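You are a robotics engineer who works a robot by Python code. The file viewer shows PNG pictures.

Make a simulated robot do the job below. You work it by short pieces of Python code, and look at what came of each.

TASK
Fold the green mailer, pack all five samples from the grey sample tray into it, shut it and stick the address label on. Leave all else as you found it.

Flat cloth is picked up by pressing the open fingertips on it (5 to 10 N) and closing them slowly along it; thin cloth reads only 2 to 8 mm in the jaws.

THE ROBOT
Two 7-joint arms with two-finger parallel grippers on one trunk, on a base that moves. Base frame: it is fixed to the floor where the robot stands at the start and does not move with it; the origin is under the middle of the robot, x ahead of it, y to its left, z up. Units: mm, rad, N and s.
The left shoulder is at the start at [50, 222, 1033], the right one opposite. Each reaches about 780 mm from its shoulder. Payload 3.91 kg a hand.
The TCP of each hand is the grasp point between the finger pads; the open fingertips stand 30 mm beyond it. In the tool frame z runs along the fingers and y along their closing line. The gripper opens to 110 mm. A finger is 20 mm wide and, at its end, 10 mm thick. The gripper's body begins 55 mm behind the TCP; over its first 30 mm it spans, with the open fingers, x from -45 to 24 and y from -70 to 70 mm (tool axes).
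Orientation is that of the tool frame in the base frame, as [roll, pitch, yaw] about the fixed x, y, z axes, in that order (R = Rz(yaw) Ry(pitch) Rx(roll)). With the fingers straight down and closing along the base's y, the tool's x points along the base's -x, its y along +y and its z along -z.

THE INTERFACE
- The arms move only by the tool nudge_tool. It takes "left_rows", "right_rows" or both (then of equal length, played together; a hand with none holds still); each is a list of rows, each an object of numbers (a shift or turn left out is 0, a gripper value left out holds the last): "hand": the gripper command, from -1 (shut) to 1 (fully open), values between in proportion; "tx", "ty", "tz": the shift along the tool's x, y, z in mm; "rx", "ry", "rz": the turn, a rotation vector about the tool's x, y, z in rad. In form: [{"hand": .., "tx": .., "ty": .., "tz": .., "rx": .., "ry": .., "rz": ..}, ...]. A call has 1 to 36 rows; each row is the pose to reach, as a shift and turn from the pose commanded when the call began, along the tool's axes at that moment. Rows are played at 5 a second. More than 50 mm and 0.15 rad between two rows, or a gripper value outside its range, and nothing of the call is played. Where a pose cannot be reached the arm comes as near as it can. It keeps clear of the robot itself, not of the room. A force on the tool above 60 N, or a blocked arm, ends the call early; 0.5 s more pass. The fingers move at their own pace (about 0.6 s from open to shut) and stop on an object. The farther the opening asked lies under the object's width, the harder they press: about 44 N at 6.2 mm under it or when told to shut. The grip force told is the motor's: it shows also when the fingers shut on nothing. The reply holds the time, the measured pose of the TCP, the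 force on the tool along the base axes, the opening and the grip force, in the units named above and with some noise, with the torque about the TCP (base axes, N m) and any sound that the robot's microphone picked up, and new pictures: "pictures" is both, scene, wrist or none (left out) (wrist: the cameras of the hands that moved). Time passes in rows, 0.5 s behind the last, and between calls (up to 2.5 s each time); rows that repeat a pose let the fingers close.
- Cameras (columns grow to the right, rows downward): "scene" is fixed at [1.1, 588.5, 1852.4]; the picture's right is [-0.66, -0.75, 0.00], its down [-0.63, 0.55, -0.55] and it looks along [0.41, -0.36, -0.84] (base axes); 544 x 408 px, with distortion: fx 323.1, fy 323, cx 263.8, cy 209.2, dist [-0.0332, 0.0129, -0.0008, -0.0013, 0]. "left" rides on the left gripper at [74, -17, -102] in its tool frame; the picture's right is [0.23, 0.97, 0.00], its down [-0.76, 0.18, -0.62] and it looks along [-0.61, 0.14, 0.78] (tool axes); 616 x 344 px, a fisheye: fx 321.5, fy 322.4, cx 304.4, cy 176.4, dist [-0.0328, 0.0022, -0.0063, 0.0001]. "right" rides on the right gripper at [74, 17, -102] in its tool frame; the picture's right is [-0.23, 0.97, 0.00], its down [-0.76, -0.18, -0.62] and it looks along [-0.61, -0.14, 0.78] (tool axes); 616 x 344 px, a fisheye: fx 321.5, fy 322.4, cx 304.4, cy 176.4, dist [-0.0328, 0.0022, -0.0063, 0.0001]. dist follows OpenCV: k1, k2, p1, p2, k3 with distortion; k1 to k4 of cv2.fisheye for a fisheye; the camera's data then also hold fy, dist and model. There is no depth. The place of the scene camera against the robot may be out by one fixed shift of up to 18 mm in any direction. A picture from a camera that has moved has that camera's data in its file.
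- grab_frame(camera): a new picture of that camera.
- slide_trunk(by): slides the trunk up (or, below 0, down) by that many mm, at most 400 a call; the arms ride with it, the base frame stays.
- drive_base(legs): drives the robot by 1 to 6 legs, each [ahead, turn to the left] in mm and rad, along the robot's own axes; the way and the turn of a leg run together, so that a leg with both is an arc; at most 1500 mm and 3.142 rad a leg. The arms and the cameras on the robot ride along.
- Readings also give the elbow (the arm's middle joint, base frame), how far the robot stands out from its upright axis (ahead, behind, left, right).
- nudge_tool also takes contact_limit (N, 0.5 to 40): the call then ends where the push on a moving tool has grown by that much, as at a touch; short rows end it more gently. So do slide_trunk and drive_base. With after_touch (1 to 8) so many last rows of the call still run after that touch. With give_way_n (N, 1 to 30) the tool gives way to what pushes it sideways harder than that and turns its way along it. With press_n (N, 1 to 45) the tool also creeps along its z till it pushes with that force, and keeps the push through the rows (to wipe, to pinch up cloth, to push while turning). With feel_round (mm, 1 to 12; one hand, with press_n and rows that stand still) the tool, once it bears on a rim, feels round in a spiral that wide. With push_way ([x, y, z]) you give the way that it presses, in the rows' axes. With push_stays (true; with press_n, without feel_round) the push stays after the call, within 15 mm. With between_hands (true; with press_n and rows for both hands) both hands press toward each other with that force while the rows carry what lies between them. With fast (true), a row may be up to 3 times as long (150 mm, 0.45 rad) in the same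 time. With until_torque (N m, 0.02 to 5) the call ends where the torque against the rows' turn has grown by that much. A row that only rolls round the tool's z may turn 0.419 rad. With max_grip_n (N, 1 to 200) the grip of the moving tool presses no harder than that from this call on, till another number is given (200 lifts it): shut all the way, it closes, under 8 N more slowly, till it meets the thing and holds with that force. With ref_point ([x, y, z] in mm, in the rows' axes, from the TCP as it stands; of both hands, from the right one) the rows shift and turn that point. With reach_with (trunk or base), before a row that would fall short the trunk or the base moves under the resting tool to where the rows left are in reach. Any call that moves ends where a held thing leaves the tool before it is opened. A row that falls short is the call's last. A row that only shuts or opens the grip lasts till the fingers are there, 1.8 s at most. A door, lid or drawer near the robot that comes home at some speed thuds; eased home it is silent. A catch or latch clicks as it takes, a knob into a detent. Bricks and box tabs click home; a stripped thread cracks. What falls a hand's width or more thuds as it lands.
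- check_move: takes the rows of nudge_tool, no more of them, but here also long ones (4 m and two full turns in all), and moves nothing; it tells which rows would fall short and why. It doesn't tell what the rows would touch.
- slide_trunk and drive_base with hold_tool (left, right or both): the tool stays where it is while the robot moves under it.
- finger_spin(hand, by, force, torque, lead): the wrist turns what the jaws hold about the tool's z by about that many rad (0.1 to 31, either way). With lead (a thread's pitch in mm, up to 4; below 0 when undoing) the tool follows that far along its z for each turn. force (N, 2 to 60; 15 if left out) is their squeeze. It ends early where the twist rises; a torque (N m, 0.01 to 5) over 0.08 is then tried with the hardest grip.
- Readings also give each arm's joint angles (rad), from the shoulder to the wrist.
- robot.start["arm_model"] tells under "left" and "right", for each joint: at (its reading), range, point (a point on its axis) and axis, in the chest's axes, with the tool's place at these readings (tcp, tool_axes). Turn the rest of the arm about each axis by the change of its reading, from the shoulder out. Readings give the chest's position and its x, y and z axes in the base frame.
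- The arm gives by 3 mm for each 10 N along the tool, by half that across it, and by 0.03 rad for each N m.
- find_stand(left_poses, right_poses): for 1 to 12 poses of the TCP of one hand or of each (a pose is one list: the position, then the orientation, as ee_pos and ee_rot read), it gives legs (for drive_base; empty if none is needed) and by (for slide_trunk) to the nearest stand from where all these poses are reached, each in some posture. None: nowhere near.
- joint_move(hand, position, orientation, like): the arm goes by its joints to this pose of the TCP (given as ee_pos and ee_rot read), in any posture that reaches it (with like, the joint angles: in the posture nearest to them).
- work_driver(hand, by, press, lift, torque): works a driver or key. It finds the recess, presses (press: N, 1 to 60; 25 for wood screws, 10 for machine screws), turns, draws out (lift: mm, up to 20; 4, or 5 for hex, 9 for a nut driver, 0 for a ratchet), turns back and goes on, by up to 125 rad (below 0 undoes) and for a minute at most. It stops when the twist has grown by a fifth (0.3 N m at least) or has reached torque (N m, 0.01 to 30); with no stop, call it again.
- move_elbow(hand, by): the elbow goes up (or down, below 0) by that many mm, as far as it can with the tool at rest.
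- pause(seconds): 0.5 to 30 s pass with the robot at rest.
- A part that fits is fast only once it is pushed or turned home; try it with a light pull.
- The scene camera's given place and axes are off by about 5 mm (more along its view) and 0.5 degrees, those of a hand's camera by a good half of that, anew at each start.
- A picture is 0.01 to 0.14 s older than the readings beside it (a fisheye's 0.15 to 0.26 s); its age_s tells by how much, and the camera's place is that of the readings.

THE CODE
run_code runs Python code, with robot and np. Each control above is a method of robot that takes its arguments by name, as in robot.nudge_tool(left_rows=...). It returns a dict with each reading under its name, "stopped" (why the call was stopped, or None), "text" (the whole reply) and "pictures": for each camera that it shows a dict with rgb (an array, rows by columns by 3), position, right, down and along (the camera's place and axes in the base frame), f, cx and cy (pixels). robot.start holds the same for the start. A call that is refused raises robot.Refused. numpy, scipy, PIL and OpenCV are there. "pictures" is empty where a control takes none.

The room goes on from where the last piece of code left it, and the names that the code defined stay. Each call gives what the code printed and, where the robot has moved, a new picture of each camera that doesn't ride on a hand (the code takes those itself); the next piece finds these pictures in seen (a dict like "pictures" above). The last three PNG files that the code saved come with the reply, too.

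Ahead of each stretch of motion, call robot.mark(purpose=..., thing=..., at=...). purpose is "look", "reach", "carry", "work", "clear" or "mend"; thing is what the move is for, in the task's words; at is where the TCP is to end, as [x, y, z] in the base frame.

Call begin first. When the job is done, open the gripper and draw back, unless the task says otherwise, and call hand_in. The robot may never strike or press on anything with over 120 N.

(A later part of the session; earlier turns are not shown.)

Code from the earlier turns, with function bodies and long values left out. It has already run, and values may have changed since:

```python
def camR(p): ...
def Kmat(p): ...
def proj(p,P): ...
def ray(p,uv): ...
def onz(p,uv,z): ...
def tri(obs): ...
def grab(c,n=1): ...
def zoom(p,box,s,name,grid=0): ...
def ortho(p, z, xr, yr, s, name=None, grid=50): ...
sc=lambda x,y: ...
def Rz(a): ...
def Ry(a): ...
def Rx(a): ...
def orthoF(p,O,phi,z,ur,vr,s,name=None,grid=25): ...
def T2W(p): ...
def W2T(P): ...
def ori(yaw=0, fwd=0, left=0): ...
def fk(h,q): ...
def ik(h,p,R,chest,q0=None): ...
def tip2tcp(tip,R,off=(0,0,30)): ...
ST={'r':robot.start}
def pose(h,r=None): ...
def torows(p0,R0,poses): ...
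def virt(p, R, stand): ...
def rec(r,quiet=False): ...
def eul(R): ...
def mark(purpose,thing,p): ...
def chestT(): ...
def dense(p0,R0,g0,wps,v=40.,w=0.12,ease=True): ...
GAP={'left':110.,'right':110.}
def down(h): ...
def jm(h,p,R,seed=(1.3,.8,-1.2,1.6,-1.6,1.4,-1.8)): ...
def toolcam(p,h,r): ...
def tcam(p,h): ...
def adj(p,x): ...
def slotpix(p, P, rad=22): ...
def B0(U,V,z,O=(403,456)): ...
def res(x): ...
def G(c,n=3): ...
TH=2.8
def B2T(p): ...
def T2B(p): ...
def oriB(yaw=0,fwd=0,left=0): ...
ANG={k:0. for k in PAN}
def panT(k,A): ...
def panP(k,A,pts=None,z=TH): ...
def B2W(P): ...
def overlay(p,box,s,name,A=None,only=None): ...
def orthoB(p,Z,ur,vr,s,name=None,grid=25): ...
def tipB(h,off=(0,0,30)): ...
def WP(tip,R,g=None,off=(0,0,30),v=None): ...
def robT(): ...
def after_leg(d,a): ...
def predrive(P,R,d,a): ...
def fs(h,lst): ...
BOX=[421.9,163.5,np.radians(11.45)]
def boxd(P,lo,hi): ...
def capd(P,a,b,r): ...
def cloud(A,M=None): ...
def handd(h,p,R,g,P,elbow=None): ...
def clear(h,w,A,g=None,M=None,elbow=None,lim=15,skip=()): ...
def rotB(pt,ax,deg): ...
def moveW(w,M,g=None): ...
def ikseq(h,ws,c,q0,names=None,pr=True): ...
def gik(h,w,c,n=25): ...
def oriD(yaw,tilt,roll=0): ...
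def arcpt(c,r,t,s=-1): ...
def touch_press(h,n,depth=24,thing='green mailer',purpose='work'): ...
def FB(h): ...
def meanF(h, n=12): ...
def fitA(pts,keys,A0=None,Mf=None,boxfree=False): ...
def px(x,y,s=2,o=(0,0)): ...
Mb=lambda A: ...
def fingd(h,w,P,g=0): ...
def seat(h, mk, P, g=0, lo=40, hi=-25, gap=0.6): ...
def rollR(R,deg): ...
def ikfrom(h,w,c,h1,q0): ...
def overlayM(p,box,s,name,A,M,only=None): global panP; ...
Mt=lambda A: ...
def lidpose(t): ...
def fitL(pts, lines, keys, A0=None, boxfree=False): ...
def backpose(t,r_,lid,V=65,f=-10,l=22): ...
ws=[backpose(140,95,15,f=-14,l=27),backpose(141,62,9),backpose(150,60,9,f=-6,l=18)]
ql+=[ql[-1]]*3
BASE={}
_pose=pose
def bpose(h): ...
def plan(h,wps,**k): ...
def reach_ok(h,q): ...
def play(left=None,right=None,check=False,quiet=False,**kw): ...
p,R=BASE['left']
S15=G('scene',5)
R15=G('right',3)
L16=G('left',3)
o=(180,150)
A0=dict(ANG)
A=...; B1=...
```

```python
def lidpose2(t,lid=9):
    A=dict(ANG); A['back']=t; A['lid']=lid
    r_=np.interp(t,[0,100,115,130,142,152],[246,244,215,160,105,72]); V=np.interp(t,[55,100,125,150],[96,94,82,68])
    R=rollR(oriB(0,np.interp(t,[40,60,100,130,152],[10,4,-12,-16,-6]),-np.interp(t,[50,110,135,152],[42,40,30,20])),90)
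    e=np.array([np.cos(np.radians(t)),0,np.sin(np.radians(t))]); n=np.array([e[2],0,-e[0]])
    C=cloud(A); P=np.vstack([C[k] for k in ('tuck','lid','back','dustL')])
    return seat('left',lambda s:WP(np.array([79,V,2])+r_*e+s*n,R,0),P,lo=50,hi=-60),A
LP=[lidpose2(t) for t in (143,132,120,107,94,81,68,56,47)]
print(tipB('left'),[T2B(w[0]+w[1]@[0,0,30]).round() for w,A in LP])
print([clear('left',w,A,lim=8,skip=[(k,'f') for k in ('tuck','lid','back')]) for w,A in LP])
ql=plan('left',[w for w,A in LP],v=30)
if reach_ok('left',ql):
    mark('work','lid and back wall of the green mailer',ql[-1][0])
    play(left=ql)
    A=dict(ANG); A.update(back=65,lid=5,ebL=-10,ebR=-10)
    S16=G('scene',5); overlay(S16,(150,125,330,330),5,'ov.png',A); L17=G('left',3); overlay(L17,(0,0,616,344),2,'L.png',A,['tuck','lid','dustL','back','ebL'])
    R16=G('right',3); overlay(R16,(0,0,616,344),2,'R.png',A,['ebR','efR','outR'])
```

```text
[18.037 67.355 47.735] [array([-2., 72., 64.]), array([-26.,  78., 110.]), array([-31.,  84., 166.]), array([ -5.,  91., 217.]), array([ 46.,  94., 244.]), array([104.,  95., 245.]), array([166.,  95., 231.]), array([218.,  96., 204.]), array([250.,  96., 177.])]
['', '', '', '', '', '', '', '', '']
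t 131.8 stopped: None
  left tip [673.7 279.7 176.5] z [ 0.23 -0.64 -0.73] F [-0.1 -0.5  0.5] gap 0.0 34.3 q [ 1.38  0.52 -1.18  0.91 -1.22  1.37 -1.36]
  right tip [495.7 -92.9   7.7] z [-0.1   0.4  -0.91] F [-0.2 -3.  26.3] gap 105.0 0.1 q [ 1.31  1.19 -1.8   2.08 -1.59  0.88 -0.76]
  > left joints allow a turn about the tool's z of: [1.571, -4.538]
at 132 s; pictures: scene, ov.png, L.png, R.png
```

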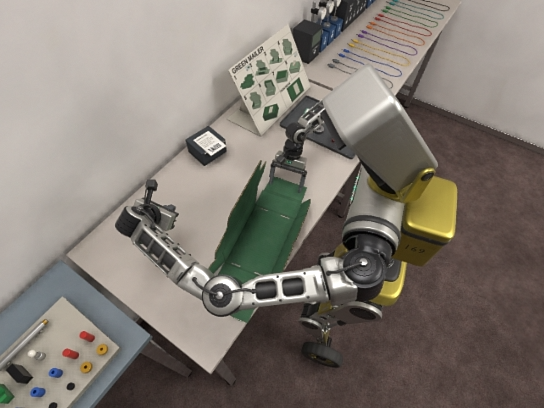

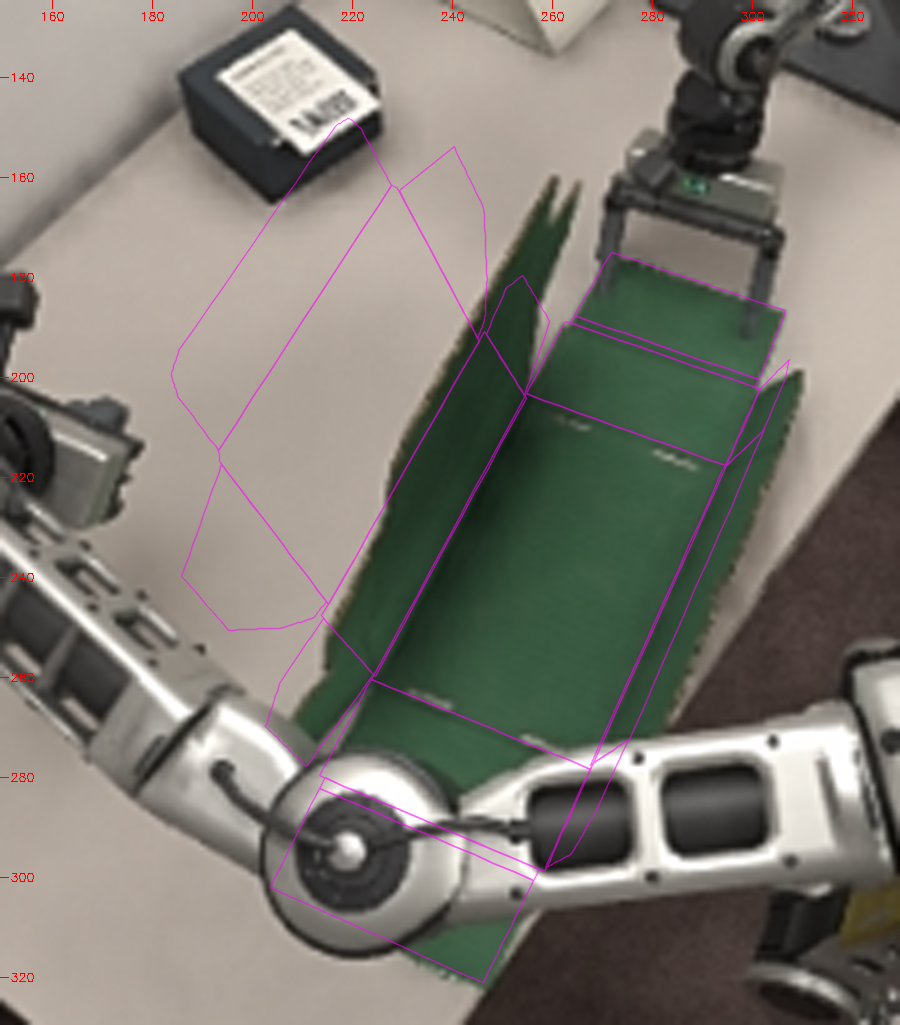

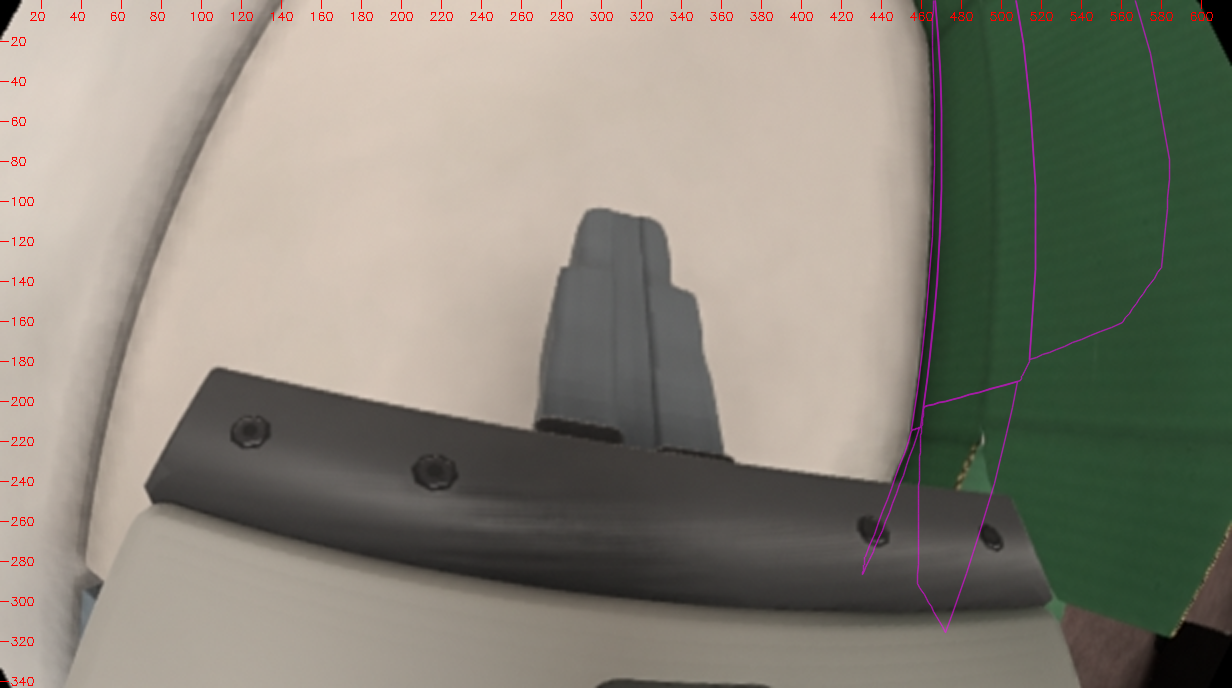

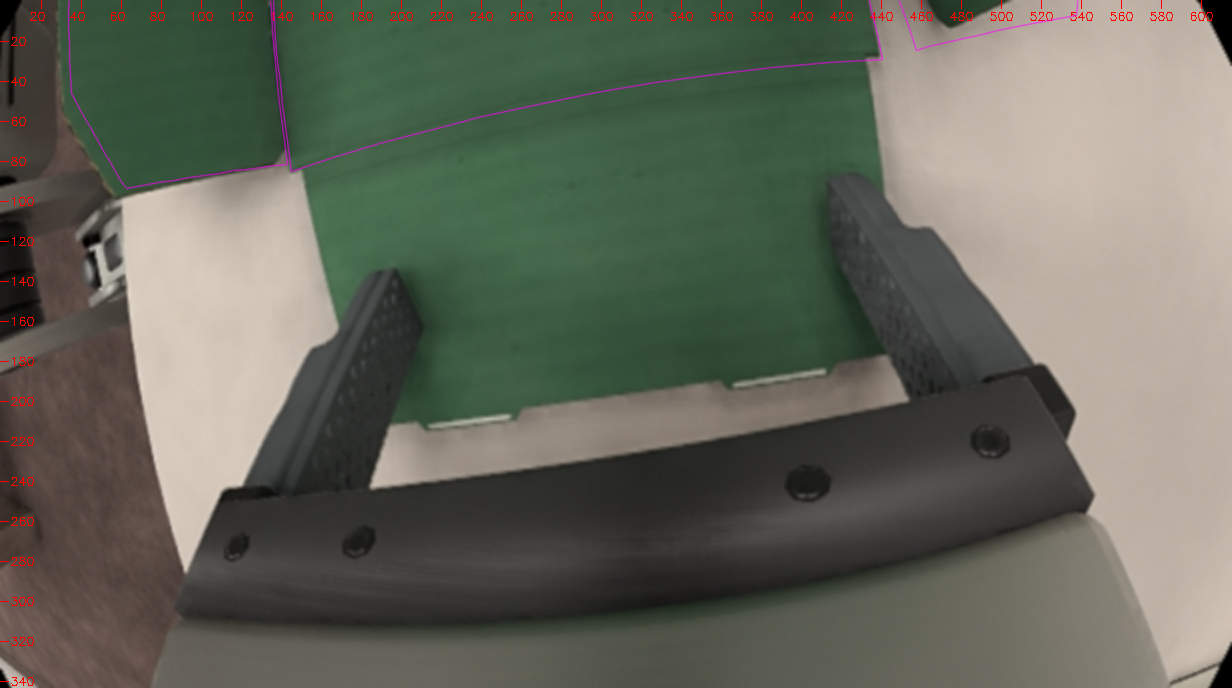

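```python
o=(150,125); A0=dict(ANG); A0.update(back=90,lid=10,ebR=-15,ebL=-15)
A,B1=fitL([(L17,'back',(153,120),px(983,433)),(L17,'dustL',(277,177),px(1171,636)),(S16,'dustR',(277,-177),px(581,182,5,o)),(S16,'tuck',(367,-104),px(556,176,5,o)),(R16,'ebR',(82,-196),px(948,27)),(R16,'efR',(-133,-196),px(118,196)),
  (R16,'outR',(79,-198),px(878,55)),(R16,'outR',(-79,-198),px(290,171)),(S16,'inL',(-72.5,274.5),px(485,988,5,o)),(S16,'efR',(-133,-196),px(803,369,5,o))],
  [(L17,'back',(152,0),(152,100),px(995,200)),(L17,'back',(79,0),(79,100),px(935,150))],['back','lid','ebR','front','tuck'],A0,True)
BOX[:]=B1; ANG.update(A); ANG['ebL']=ANG['ebR']
overlay(S16,(150,125,330,330),5,'ov.png',ANG)
print(clear('left',pose('left')+(0,),ANG,elbow=W2T(ST['r']['left_elbow']),lim=60),T2B(W2T(ST['r']['left_elbow'])),T2B(chestT()))
```

```text
{'back': 87.5, 'lid': 11.6, 'ebR': -17.5, 'front': 62.8, 'tuck': 4.7} box [443.3 138.1  12. ] res [-0.8  1.3  0.  -2.  -1.1 -1.2  0.5 -1.   0.5  1.3 -1.2 -0.2 -0.1 -1.5  0.3 -0.7  1.  -0.3 -1.2 -0.9  0.7  0.2]
 [-42.156 305.444 306.9  ] [-345.897  -58.278  350.5  ]
at 132 s; pictures: ov.png
```

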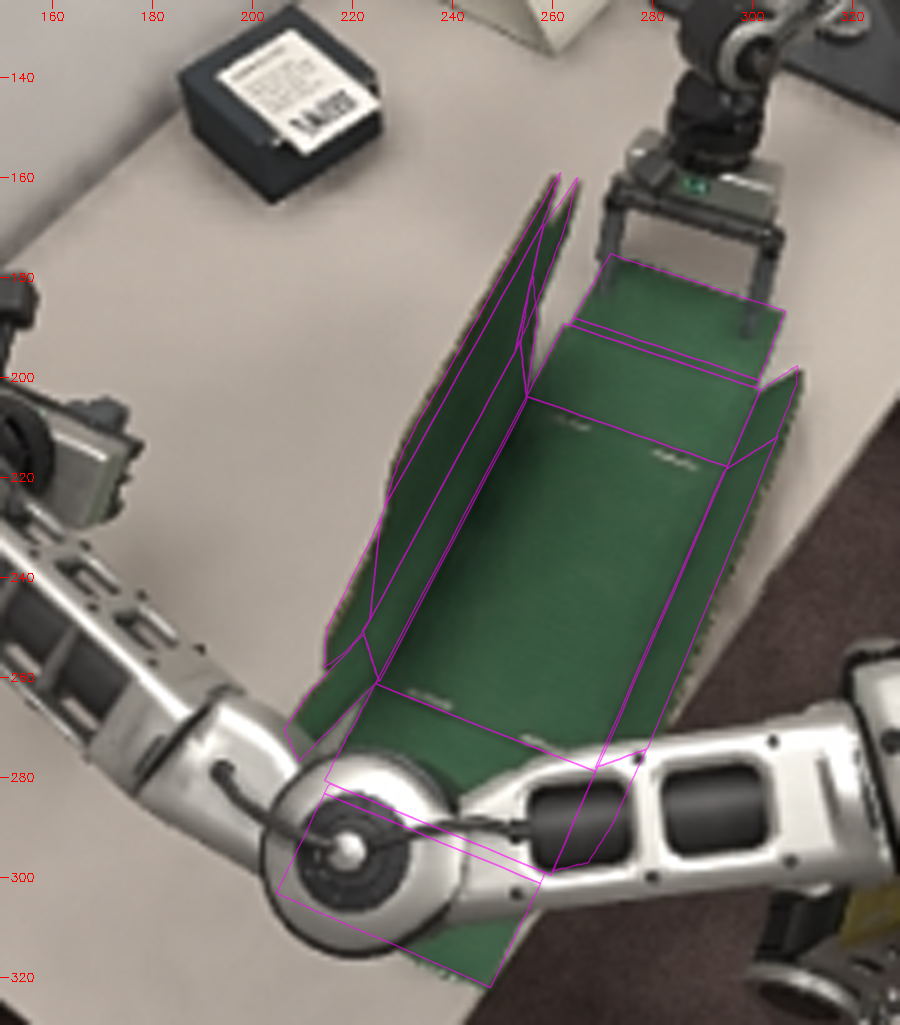

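```python
ANG['front']=65; ANG['tuck']=2
def leanR(lu,lv,roll):
    # fingers point by lu deg toward +U and lv deg toward +V
    return rollR(oriB(0,lu,lv),roll)
def earpose(h,k,e,R,A0,s_=57,z=20,g=0,**ang):
    A=dict(A0); A.update(ang); A[k]=e
    sg=1 if k[-1]=='L' else -1; sb=1 if k[1]=='b' else -1
    P0=panP(k,A,[(sb*(79+z),sg*(122+s_))],TH/2)[0]; n=-panT(k,A)[0][:,2]; n[2]=0; n/=np.linalg.norm(n)
    P=cloud(A)[k]; P0[2]=z
    return seat(h,lambda s:WP(P0+s*n,R,g),P,g=g,lo=60,hi=-10,gap=.8),A
spec=[(-28,0,-48,87),(-5,0,-48,88),(20,2,-46,90),(45,8,-40,90),(70,16,-32,90),(95,24,-22,88),(120,31,-12,84),(140,35,-5,81),(153,36,-2,79),(162,36,0,78)]
EP=[earpose('left','ebL',e,leanR(f,l,90),ANG,z=19,back=b) for e,f,l,b in spec]
q0=np.array(ST['r']['left_joint angles']); h1=robT()[1]
for (e,*_),(w,A) in zip(spec,EP):
    q0,er,el=ikfrom('left',w,chestT(),h1,q0)
    print(e,T2B(w[0]+w[1]@[0,0,30]).round(),round(er,1),q0[[1,3,6]].round(2),clear('left',w,A,elbow=el,lim=10,skip=[('ebL','f')]))
app=plan('left',[WP((200,175,120),leanR(4,-46,90),0),WP((140,182,35),leanR(0,-48,90),0),EP[0][0]],v=35)
print([clear('left',w,ANG,lim=12) for w in app]); print(reach_ok('left',app))
```

```text
-28 [132. 159.  19.] 0.0 [ 0.87  1.25 -1.54] 
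-5 [103. 177.  19.] 0.0 [ 0.98  1.37 -1.55] 
20 [ 70. 179.  19.] 0.0 [ 1.11  1.56 -1.52] f+/outL:10 f-/outL:10
45 [ 47. 170.  19.] 0.0 [ 1.22  1.81 -1.39] f+/outL:9 cam/dustL:-3
70 [ 29. 151.  19.] 0.0 [ 1.27  2.06 -1.05] f+/outL:9 body/dustL:10
95 [ 22. 126.  19.] 0.0 [ 1.2   2.26 -0.58] f+/outL:10
120 [ 27. 101.  19.] 0.0 [ 1.01  2.34 -0.33] 
140 [38. 85. 19.] 0.0 [ 0.86  2.32 -0.18] 
153 [50. 75. 19.] 0.0 [ 0.78  2.27 -0.08] 
162 [58. 70. 19.] 0.0 [ 0.73  2.23 -0.08] 
['', '', '', '', '', '', '', '', 'f+/table:11 f-/table:11']
True
at 132 s; pictures: scene
```

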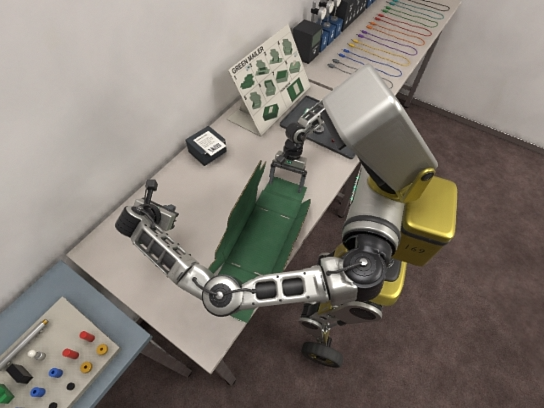

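```python
spec=[(-28,0,-48,87),(-5,2,-49,88),(20,7,-49,90),(45,15,-47,90),(70,24,-39,90),(95,30,-26,88),(120,34,-13,84),(140,36,-5,81),(153,36,-2,79),(162,36,0,78)]
EP=[earpose('left','ebL',e,leanR(f,l,90),ANG,z=20,back=b) for e,f,l,b in spec]
print([clear('left',w,A,lim=9,skip=[('ebL','f')]) for w,A in EP])
ql=plan('left',[WP((200,175,120),leanR(4,-46,90),0),WP((145,175,40),leanR(0,-48,90),0)]+[w+(20,) for w,A in EP],v=38,w=.13); ql+=[ql[-1]]*2
print(len(ql))
if reach_ok('left',ql):
    mark('work','left back ear of the green mailer',ql[-1][0])
    play(left=ql); print(FB('left'),tipB('left'))
    A=EP[-1][1]
    L18=G('left',3); overlay(L18,(0,0,616,344),2,'L.png',A,['base','back','ebL'])
    S17=G('scene',5); overlay(S17,(170,135,330,330),5,'ov.png',A)
```

```text
['', '', '', '', 'f+/outL:8', '', '', '', '', '']
23
t 136.5 stopped: None
  left tip [484.5 219.5  20.7] z [ 0.57  0.12 -0.81] F [-1.4 -0.1  0.4] gap 0.0 34.2 q [ 0.74  0.7  -1.31  2.22 -2.86  1.54 -0.24]
  right tip [496.9 -94.1   7.5] z [-0.1   0.4  -0.91] F [-1.2 -2.2 29.2] gap 105.0 0.0 q [ 1.31  1.19 -1.8   2.08 -1.58  0.88 -0.77]
  > left joints allow a turn about the tool's z of: [3.84, -3.142]
[-1.345  0.201  0.4  ] [57.191 71.036 20.682]
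at 137 s; pictures: scene, L.png, ov.png
```

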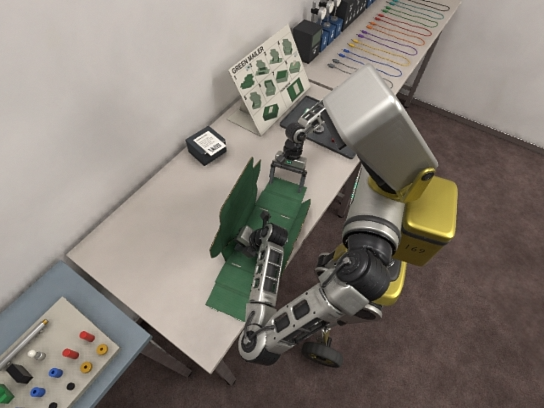

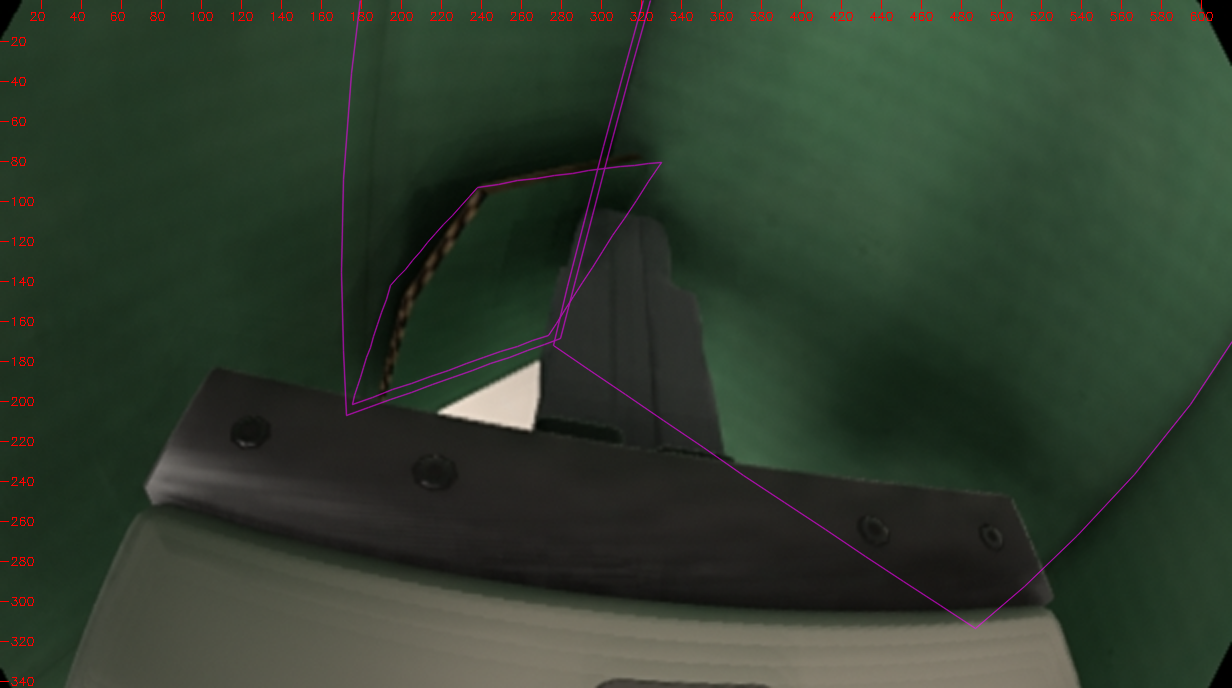

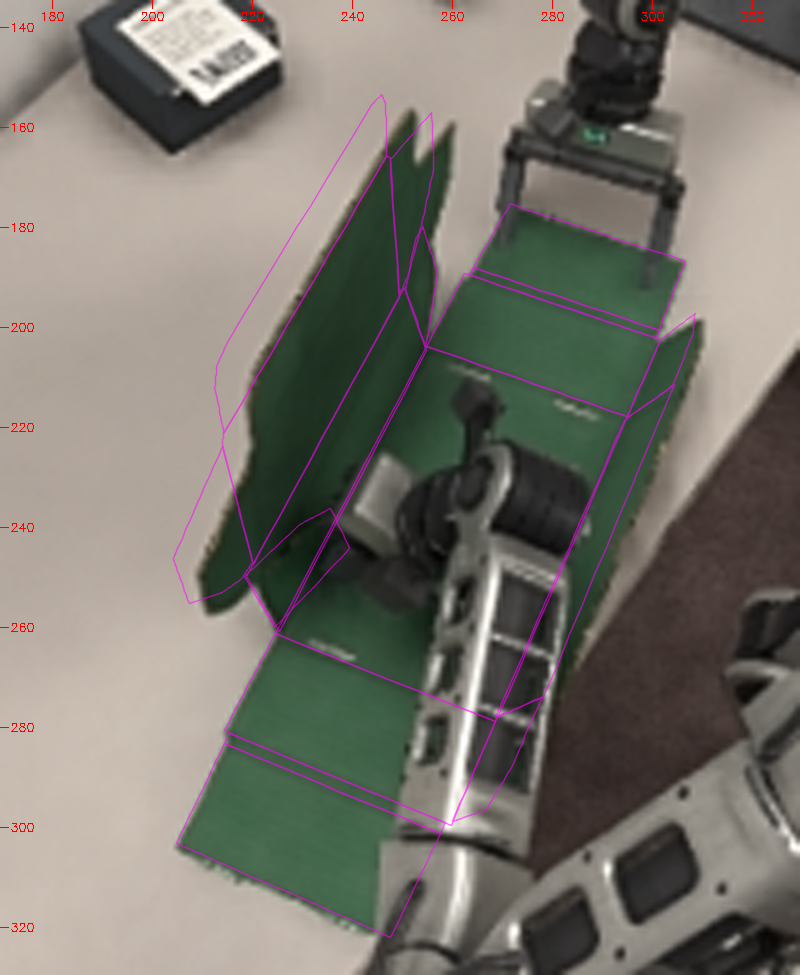

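```python
ret=[EP[i][0]+(24,) for i in (7,6,5,4)]
ql=plan('left',ret+[WP((-5,205,45),leanR(14,-34,55),0),WP((-70,235,60),leanR(0,-30,25),0)],v=35,w=.13)
def after_press(h,d=13):
    p,R=pose(h); BASE[h]=(p-[0,0,d],R)
after_press('right'); pR,RR=BASE['right']
Rg=rollR(oriB(0,0,15),-90)
qr=[(pR,RR,105)]*7+dense(pR,RR,105,[(pR+[0,0,45],RR,95),WP((-45,-205,112),rollR(oriB(0,0,19),-90),75),WP((-97,-112,98),Rg,66)],v=36)
A=dict(ANG); A['ebL']=80
print(len(ql),len(qr),[clear('right',w,A,lim=15) for w in qr[9:]])
if reach_ok('left',ql) and reach_ok('right',qr):
    mark('reach','front wall of the green mailer',qr[-1][0])
    play(left=ql,right=qr); print(tipB('left'),tipB('right'))
    ANG['ebL']=82
    L19=G('left',3); overlay(L19,(0,0,616,344),2,'L.png',ANG,['base','back','ebL','outL','efL','front'])
    R17=G('right',3); overlay(R17,(0,0,616,344),2,'R.png',ANG,['base','front','efR','outR'])
    S18=G('scene',5); overlay(S18,(170,135,330,330),5,'ov.png',ANG)
```

```text
15 15 ['', '', '', '', '', '']
t 141.0 stopped: None
  left tip [327.9 354.2  59.5] z [ 0.1  -0.48 -0.87] F [ 0.2 -0.7 -0.2] gap 0.0 33.6 q [ 0.79  1.63 -1.2   2.15 -1.24  1.   -2.42]
  right tip [368.2   8.   97.2] z [-0.05  0.24 -0.97] F [-0.6  0.   0.3] gap 66.4 0.1 q [ 1.5   0.71 -1.72  2.5  -1.82  1.26  0.27]
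  > left joints allow a turn about the tool's z of: [0.524, -5.411]
  > right joints allow a turn about the tool's z of: [2.793, -3.316]
[-68.039 235.364  59.515] [-100.558 -111.664   97.233]
at 141 s; pictures: scene, L.png, R.png, ov.png
```

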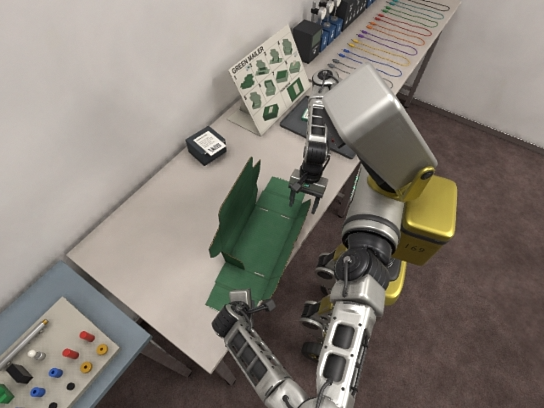

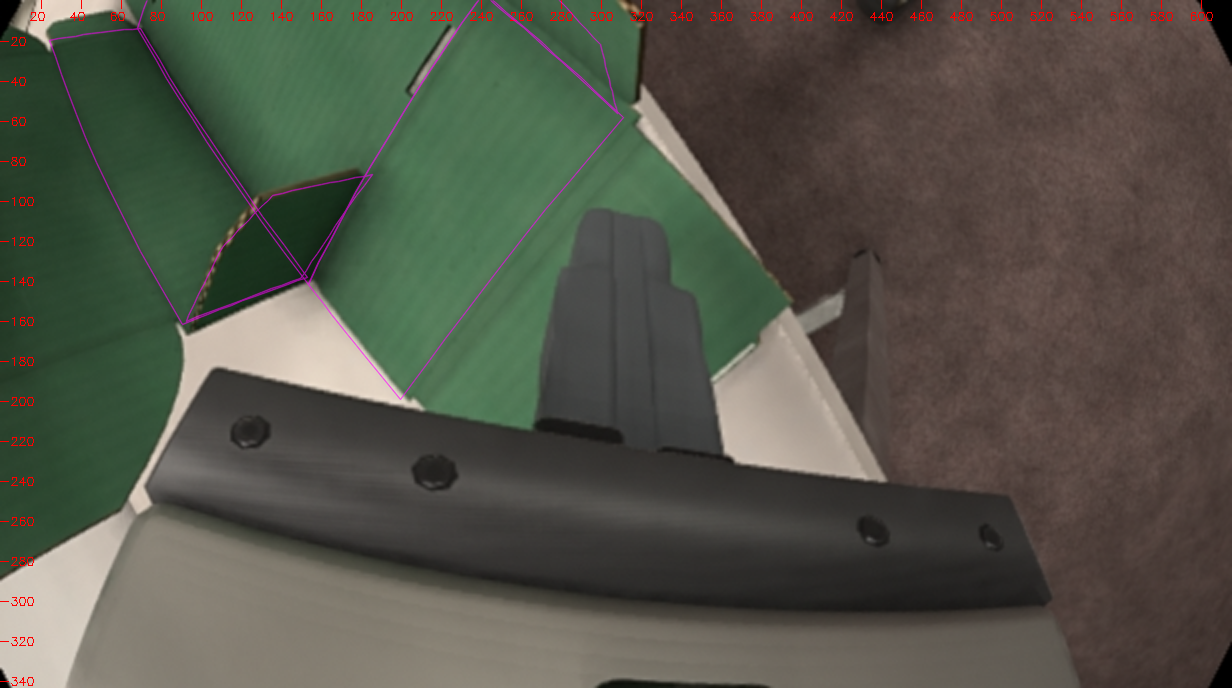

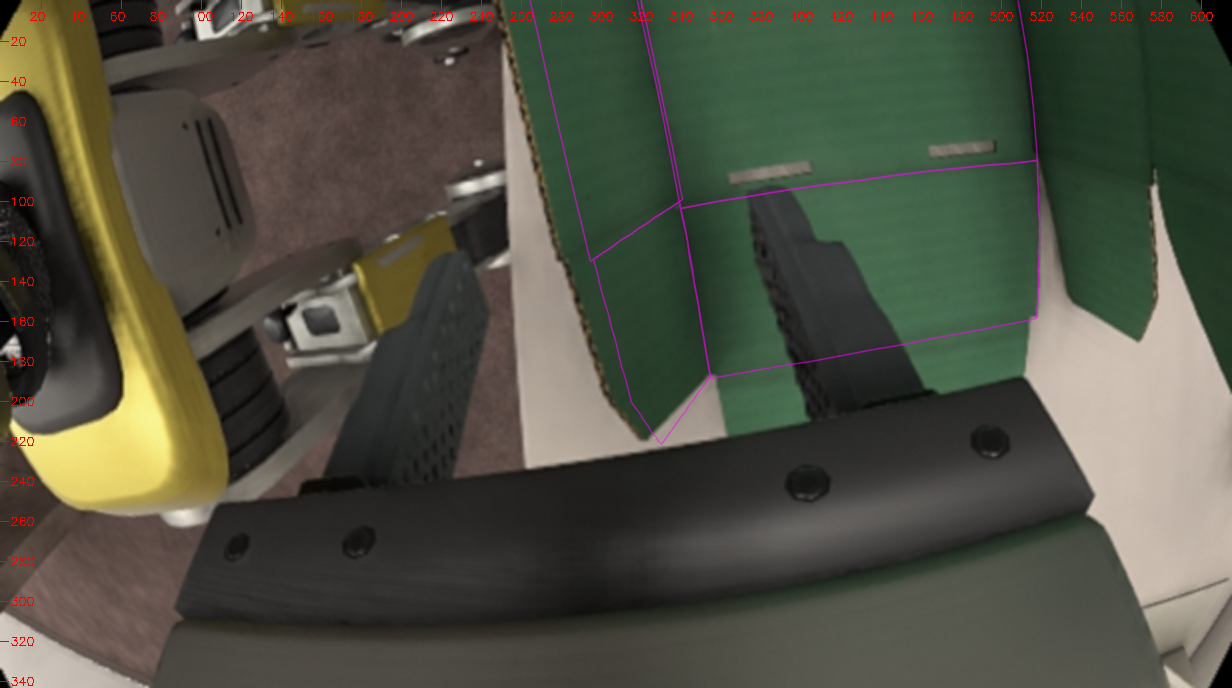

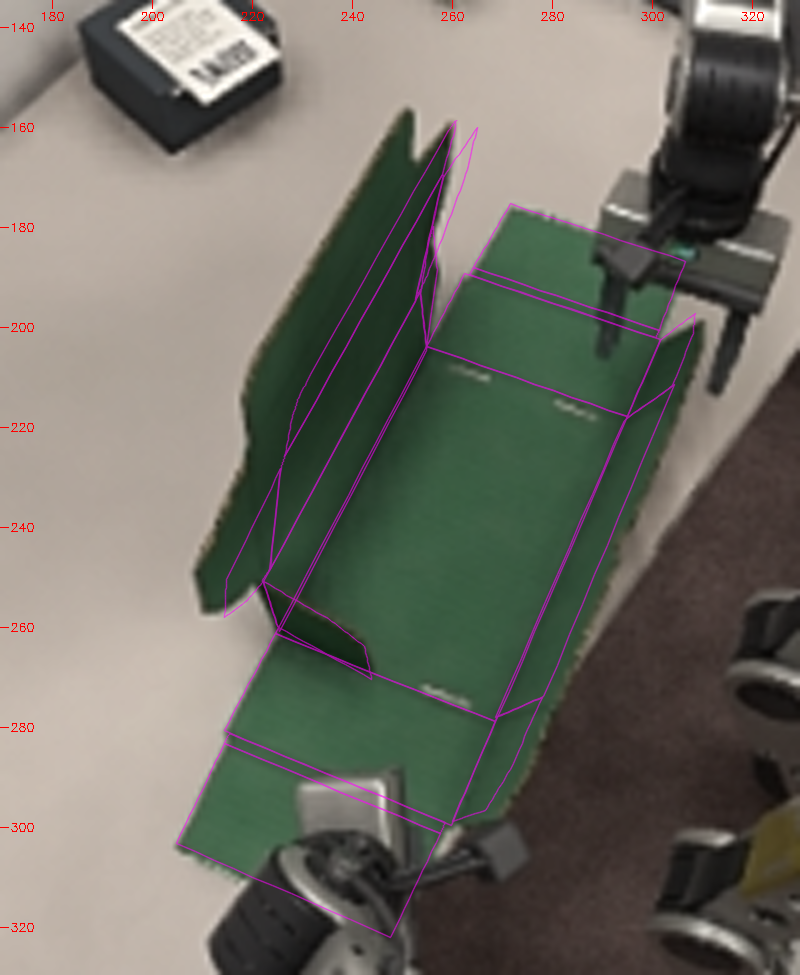

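```python
o=(170,135)
pts=[(L19,'ebL',(82,196),px(362,171)),(L19,'ebL',(133,196),px(260,194)),(L19,'ebL',(149,122),px(189,332)),(L19,'outL',(79,198),px(409,400)),(L19,'outL',(-79,198),px(638,117)),(L19,'inL',(-72.5,274.5),px(793,301)),(L19,'dustL',(220,177),px(121,510)),
 (R17,'base',(-41,-118),px(770,174)),(R17,'base',(41,-118),px(962,149)),(R17,'efR',(-133,-196),px(646,439)),(R17,'efR',(-82,-196),px(712,374)),(R17,'ebR',(133,-196),px(1140,341)),(R17,'back',(153,-120),px(1154,170)),
 (S18,'dustR',(277,-177),px(454,121,5,o)),(S18,'tuck',(367,-104),px(409,107,5,o)),(S18,'inL',(72.5,274.5),px(177,846,5,o)),(S18,'dustL',(277,177),px(194,571,5,o))]
A,B1=fitL(pts,[(R17,'front',(-151,-122),(-151,0),px(520,80))],['back','lid','ebR','ebL','front','tuck'],None,True)
BOX[:]=B1; ANG.update(A); print(tipB('right'),panP('front',ANG)[1])
```

```text
{'back': 83.7, 'lid': 9.6, 'ebR': -15.0, 'ebL': 85.7, 'front': 59.0, 'tuck': 1.3} box [441.7 140.4  12.5] res [ 0.6 -1.4 -0.5  1.1  0.1 -0.5 -0.5 -0.1 -2.4 -1.8 -2.1 -1.7 -2.5 -0.4  1.5 -3.4 -0.1 -3.3 -0.3 -0.6 -2.1 -1.5 -1.7 -2.3 -0.3  1.  -1.1 -0.1  0.1 -0.1  0.3
  0.8  0.7  0.4 -0.3]
[-100.426 -113.358   97.233] [-114.903 -122.      63.825]
at 141 s; pictures: none, as the robot has not moved
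```

```python
Rg=rollR(oriB(0,0,15),-90)
qr=plan('right',[WP((-104,-106,55),Rg,62),WP((-92,-100,16),Rg,54)],v=25)
qr+=[WP((-88,-100,15),Rg,28),WP((-80,-100,15),Rg,6),WP((-77,-100,15),Rg,0),WP((-77,-100,15),Rg,0),WP((-77,-100,15),Rg,0),WP((-70,-100,15),Rg,0),WP((-61,-100,15),Rg,0),WP((-57,-100,15),Rg,0)]
if reach_ok('right',qr):
    mark('work','front wall of the green mailer',qr[-1][0])
    play(right=qr)
    c=tipB('right'); print(c)
    nb=B2T([c[0]+79,0,0]); BOX[0],BOX[1]=nb[0],nb[1]; ANG['front']=90
    L20=G('left',3); overlay(L20,(0,0,616,344),2,'L.png',ANG,['base','back','ebL','outL','inL','efL','front'])
    R18=G('right',3); overlay(R18,(0,0,616,344),2,'R.png',ANG,['base','front','efR','outR','back'])
```

```text
t 143.9 stopped: None
  left tip [327.9 354.2  59.3] z [ 0.1  -0.48 -0.87] F [1.  0.6 0. ] gap 0.0 33.9 q [ 0.79  1.63 -1.2   2.15 -1.24  1.   -2.42]
  right tip [408.   29.7  14.9] z [-0.06  0.26 -0.97] F [ 0.2 -0.3  0.5] gap 2.9 44.1 q [ 1.35  0.66 -1.85  2.25 -2.    1.11  0.12]
  > right joints allow a turn about the tool's z of: [3.491, -3.665]
[ -56.807 -100.792   14.947]
at 144 s; pictures: scene, L.png, R.png
```

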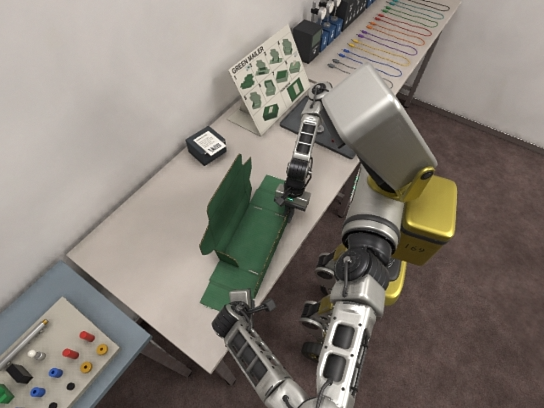

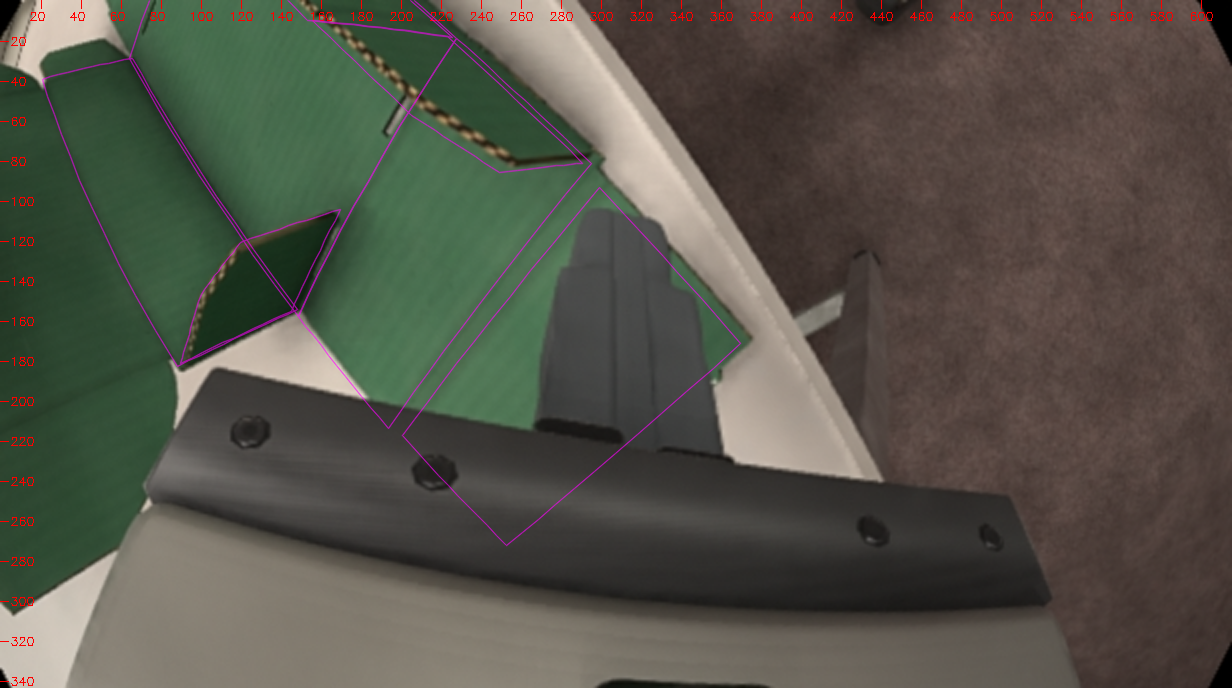

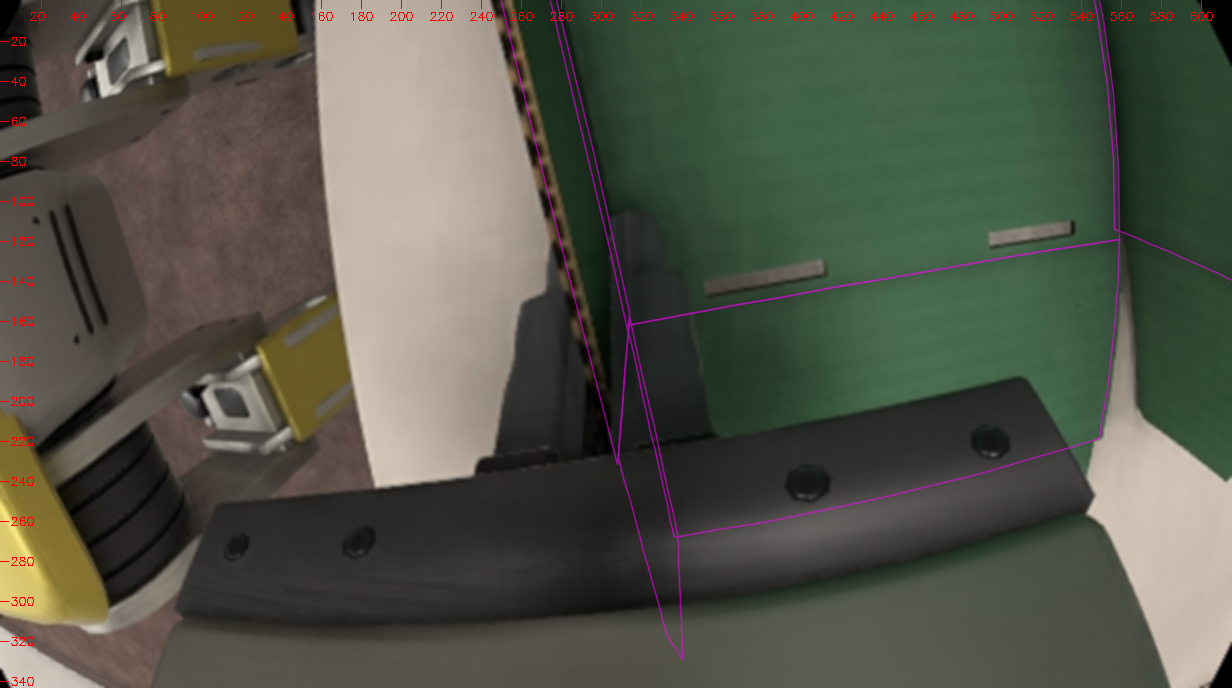

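```python
A,B1=fitL([(L20,'efL',(-133,196),px(513,162)),(L20,'efL',(-82,196),px(596,156)),(L20,'inL',(-72.5,274.5),px(752,338)),(L20,'ebL',(82,196),px(339,211)),(L20,'ebL',(149,122),px(182,370)),
 (R18,'base',(-41,-118),px(765,278)),(R18,'base',(41,-118),px(1031,234))],[],['back','ebL','front'],None,True)
BOX[:]=B1; ANG.update(A)
spec=[(-12,0,-28,15),(10,0,-26,10),(35,0,-22,5),(60,0,-16,0),(85,-1,-10,0),(110,-3,-5,0),(132,-5,-2,0),(150,-6,0,0),(163,-6,0,0)]
EP=[earpose('left','efL',e,leanR(f,l,ro),ANG,z=24) for e,f,l,ro in spec]
print([(T2B(w[0]+w[1]@[0,0,30]).round().tolist(),clear('left',w,A,lim=9,skip=[('efL','f')])) for w,A in EP])
Rw=leanR(0,-36,0)
ql=plan('left',[WP((-112,205,36),leanR(0,-29,18),0)]+[w+(20,) for w,A in EP],v=30,w=.13); ql+=[ql[-1]]*2
ql+=dense(ql[-1][0],ql[-1][1],0,[EP[i][0]+(24,) for i in (6,5,4)]+[WP((-25,175,34),leanR(0,-16,0),0),WP((-20,262,42),leanR(0,-30,0),0),WP((-20,303,30),Rw,0)],v=38,w=.13)
print(len(ql))
if len(ql)<=36 and reach_ok('left',ql):
    mark('work','left front ear of the green mailer',ql[-1][0])
    play(left=ql); print(tipB('left'))
    ANG['efL']=85
    L21=G('left',3); overlay(L21,(0,0,616,344),2,'L.png',ANG,['base','back','ebL','outL','inL','efL','front'])
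    S19=G('scene',5); overlay(S19,(170,135,330,330),5,'ov.png',ANG)
```

```text
{'back': 80.5, 'ebL': 84.5, 'front': 88.7} box [461.9 145.7  13. ] res [-2.2 -1.7 -3.8 -0.8 -2.  -1.4 -0.5  0.4  0.3 -1.1 -1.6 -3.4 -1.6 -4.4]
[([-107.0, 174.0, 24.0], ''), ([-83.0, 180.0, 24.0], ''), ([-57.0, 176.0, 24.0], ''), ([-36.0, 160.0, 24.0], ''), ([-24.0, 138.0, 24.0], ''), ([-21.0, 117.0, 24.0], ''), ([-27.0, 95.0, 24.0], ''), ([-39.0, 79.0, 24.0], ''), ([-53.0, 71.0, 24.0], '')]
26
left hand would fall short: row 26 (row 26: joint 7 at its end (1 is at the shoulder); short by 12.0 mm and 0.035 rad; another posture of the arm reaches the last pose; with reach_with the robot looks for a place from which the rows are in reach)
at 144 s; pictures: scene
```

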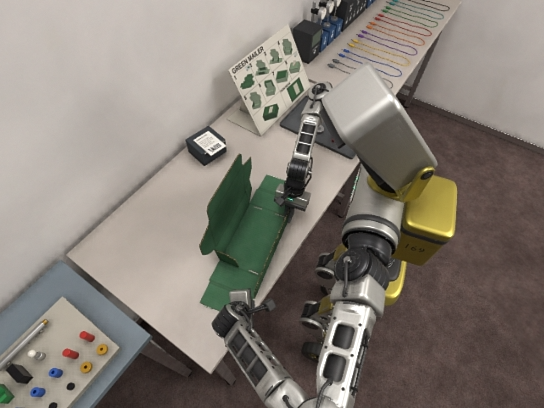

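```python
Rw=leanR(0,-38,30)
ql=plan('left',[WP((-112,205,36),leanR(0,-29,18),0)]+[w+(20,) for w,A in EP],v=30,w=.13); ql+=[ql[-1]]*2
ql+=dense(ql[-1][0],ql[-1][1],0,[EP[i][0]+(24,) for i in (6,5,4)]+[WP((-25,175,34),leanR(0,-16,6),0),WP((-20,262,42),leanR(0,-30,22),0),WP((-20,305,26),Rw,0)],v=38,w=.13)
print(len(ql))
if len(ql)<=36 and reach_ok('left',ql):
    mark('work','left front ear of the green mailer',ql[-1][0])
    play(left=ql); print(tipB('left'))
    ANG['efL']=85
    L21=G('left',3); overlay(L21,(0,0,616,344),2,'L.png',ANG,['base','back','ebL','outL','inL','efL','front'])
    S19=G('scene',5); overlay(S19,(170,135,330,330),5,'ov.png',ANG)
```

```text
27
t 149.7 stopped: None
  left tip [373.9 438.   26.6] z [ 0.14 -0.6  -0.79] F [ 0.4 -0.8 -0.9] gap 0.0 33.7 q [ 0.76  1.46 -1.18  1.62 -0.96  1.15 -2.77]
  right tip [407.9  29.9  15. ] z [-0.06  0.26 -0.96] F [0.1 1.  0.7] gap 2.9 43.6 q [ 1.35  0.66 -1.84  2.25 -2.    1.11  0.13]
  > left joints allow a turn about the tool's z of: [0.175, -5.76]
[-20.071 304.628  26.641]
at 150 s; pictures: scene, L.png, ov.png
```

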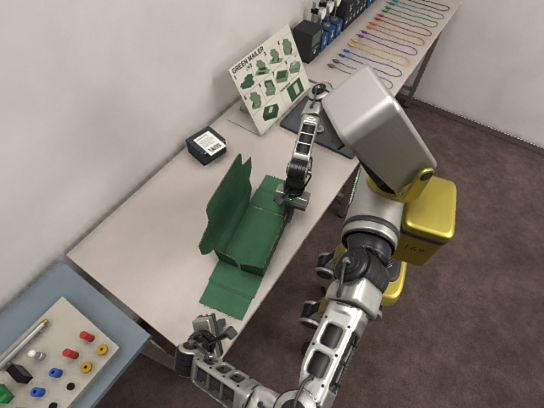

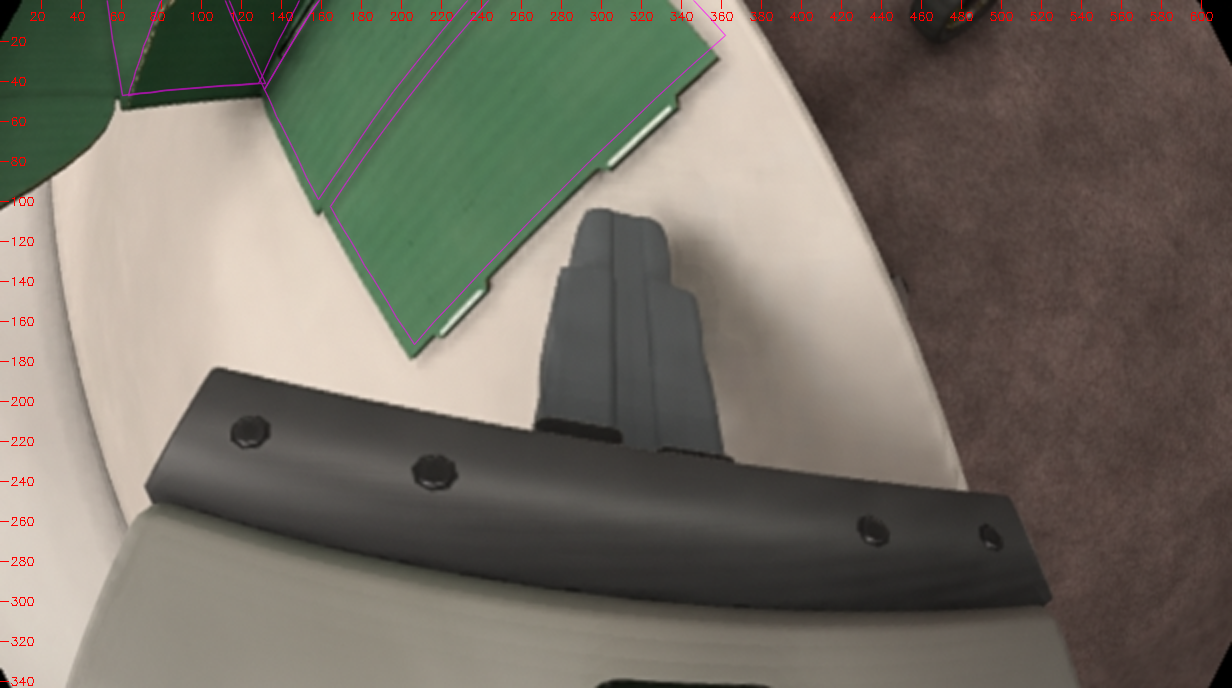

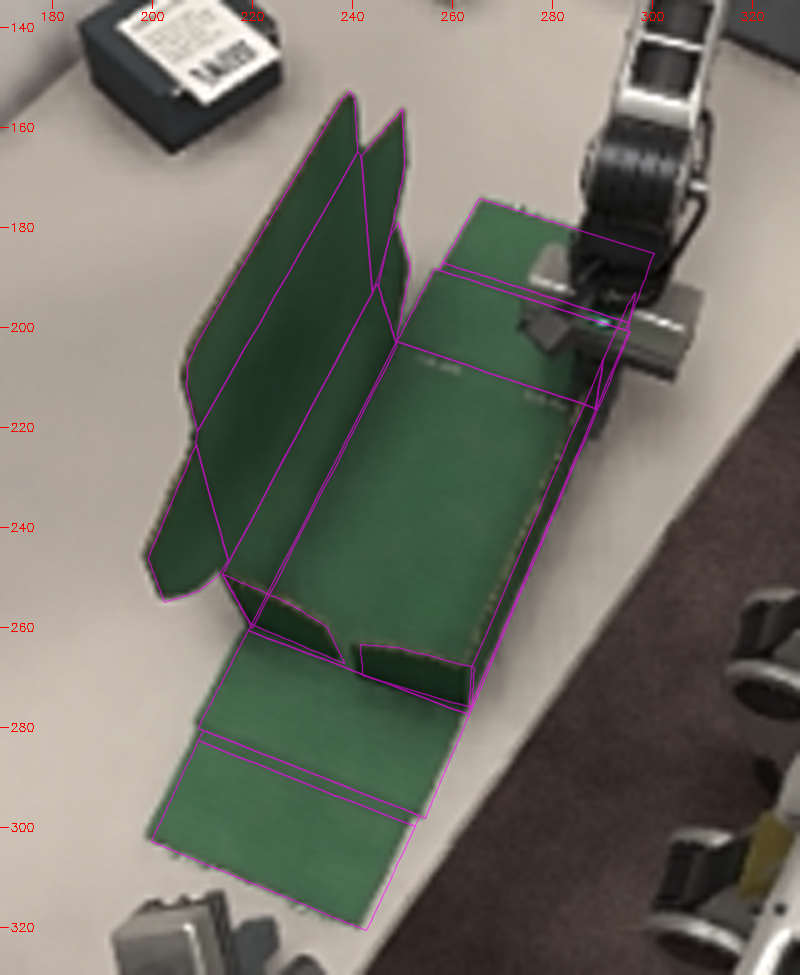

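```python
pR,RR=pose('right'); wR0=(pR,RR,0)
qr=[moveW(wR0,rotB((0,-125,0),(1,0,0),a)) for a in (1,3,5,6,6,6,6,6,6)]
pL,RL=pose('left')
ql=[(pL,RL,0)]*3+[WP((-14,302,20),Rw,0),WP((-8,294,14),Rw,0),WP((-5,283,13),Rw,0),WP((-5,275,13),Rw,0),WP((-5,273,13),Rw,0),WP((-5,273,13),Rw,0)]
if reach_ok('left',ql) and reach_ok('right',qr):
    mark('reach','left side wall of the green mailer',ql[-1][0])
    play(left=ql,right=qr); print(tipB('left'))
    L22=G('left',3); overlayM(L22,(0,0,616,344),2,'L.png',ANG,rotB((0,-125,0),(1,0,0),6),['base','back','ebL','outL','inL','efL','front'])
```

```text
t 151.7 stopped: None
  left tip [395.1 410.9  12.8] z [ 0.13 -0.6  -0.79] F [-0.  -0.2 -0.2] gap 0.0 34.0 q [ 0.77  1.37 -1.18  1.63 -1.03  1.12 -2.68]
  right tip [409.  28.  20.] z [-0.07  0.33 -0.94] F [-0.5 -0.1  7.3] gap 2.9 43.9 q [ 1.34  0.74 -1.83  2.28 -2.01  1.03  0.08]
  > left joints allow a turn about the tool's z of: [0.349, -5.76]
  > right joints allow a turn about the tool's z of: [3.142, -3.665]
[ -5.501 273.432  12.818]
at 152 s; pictures: scene, L.png
```

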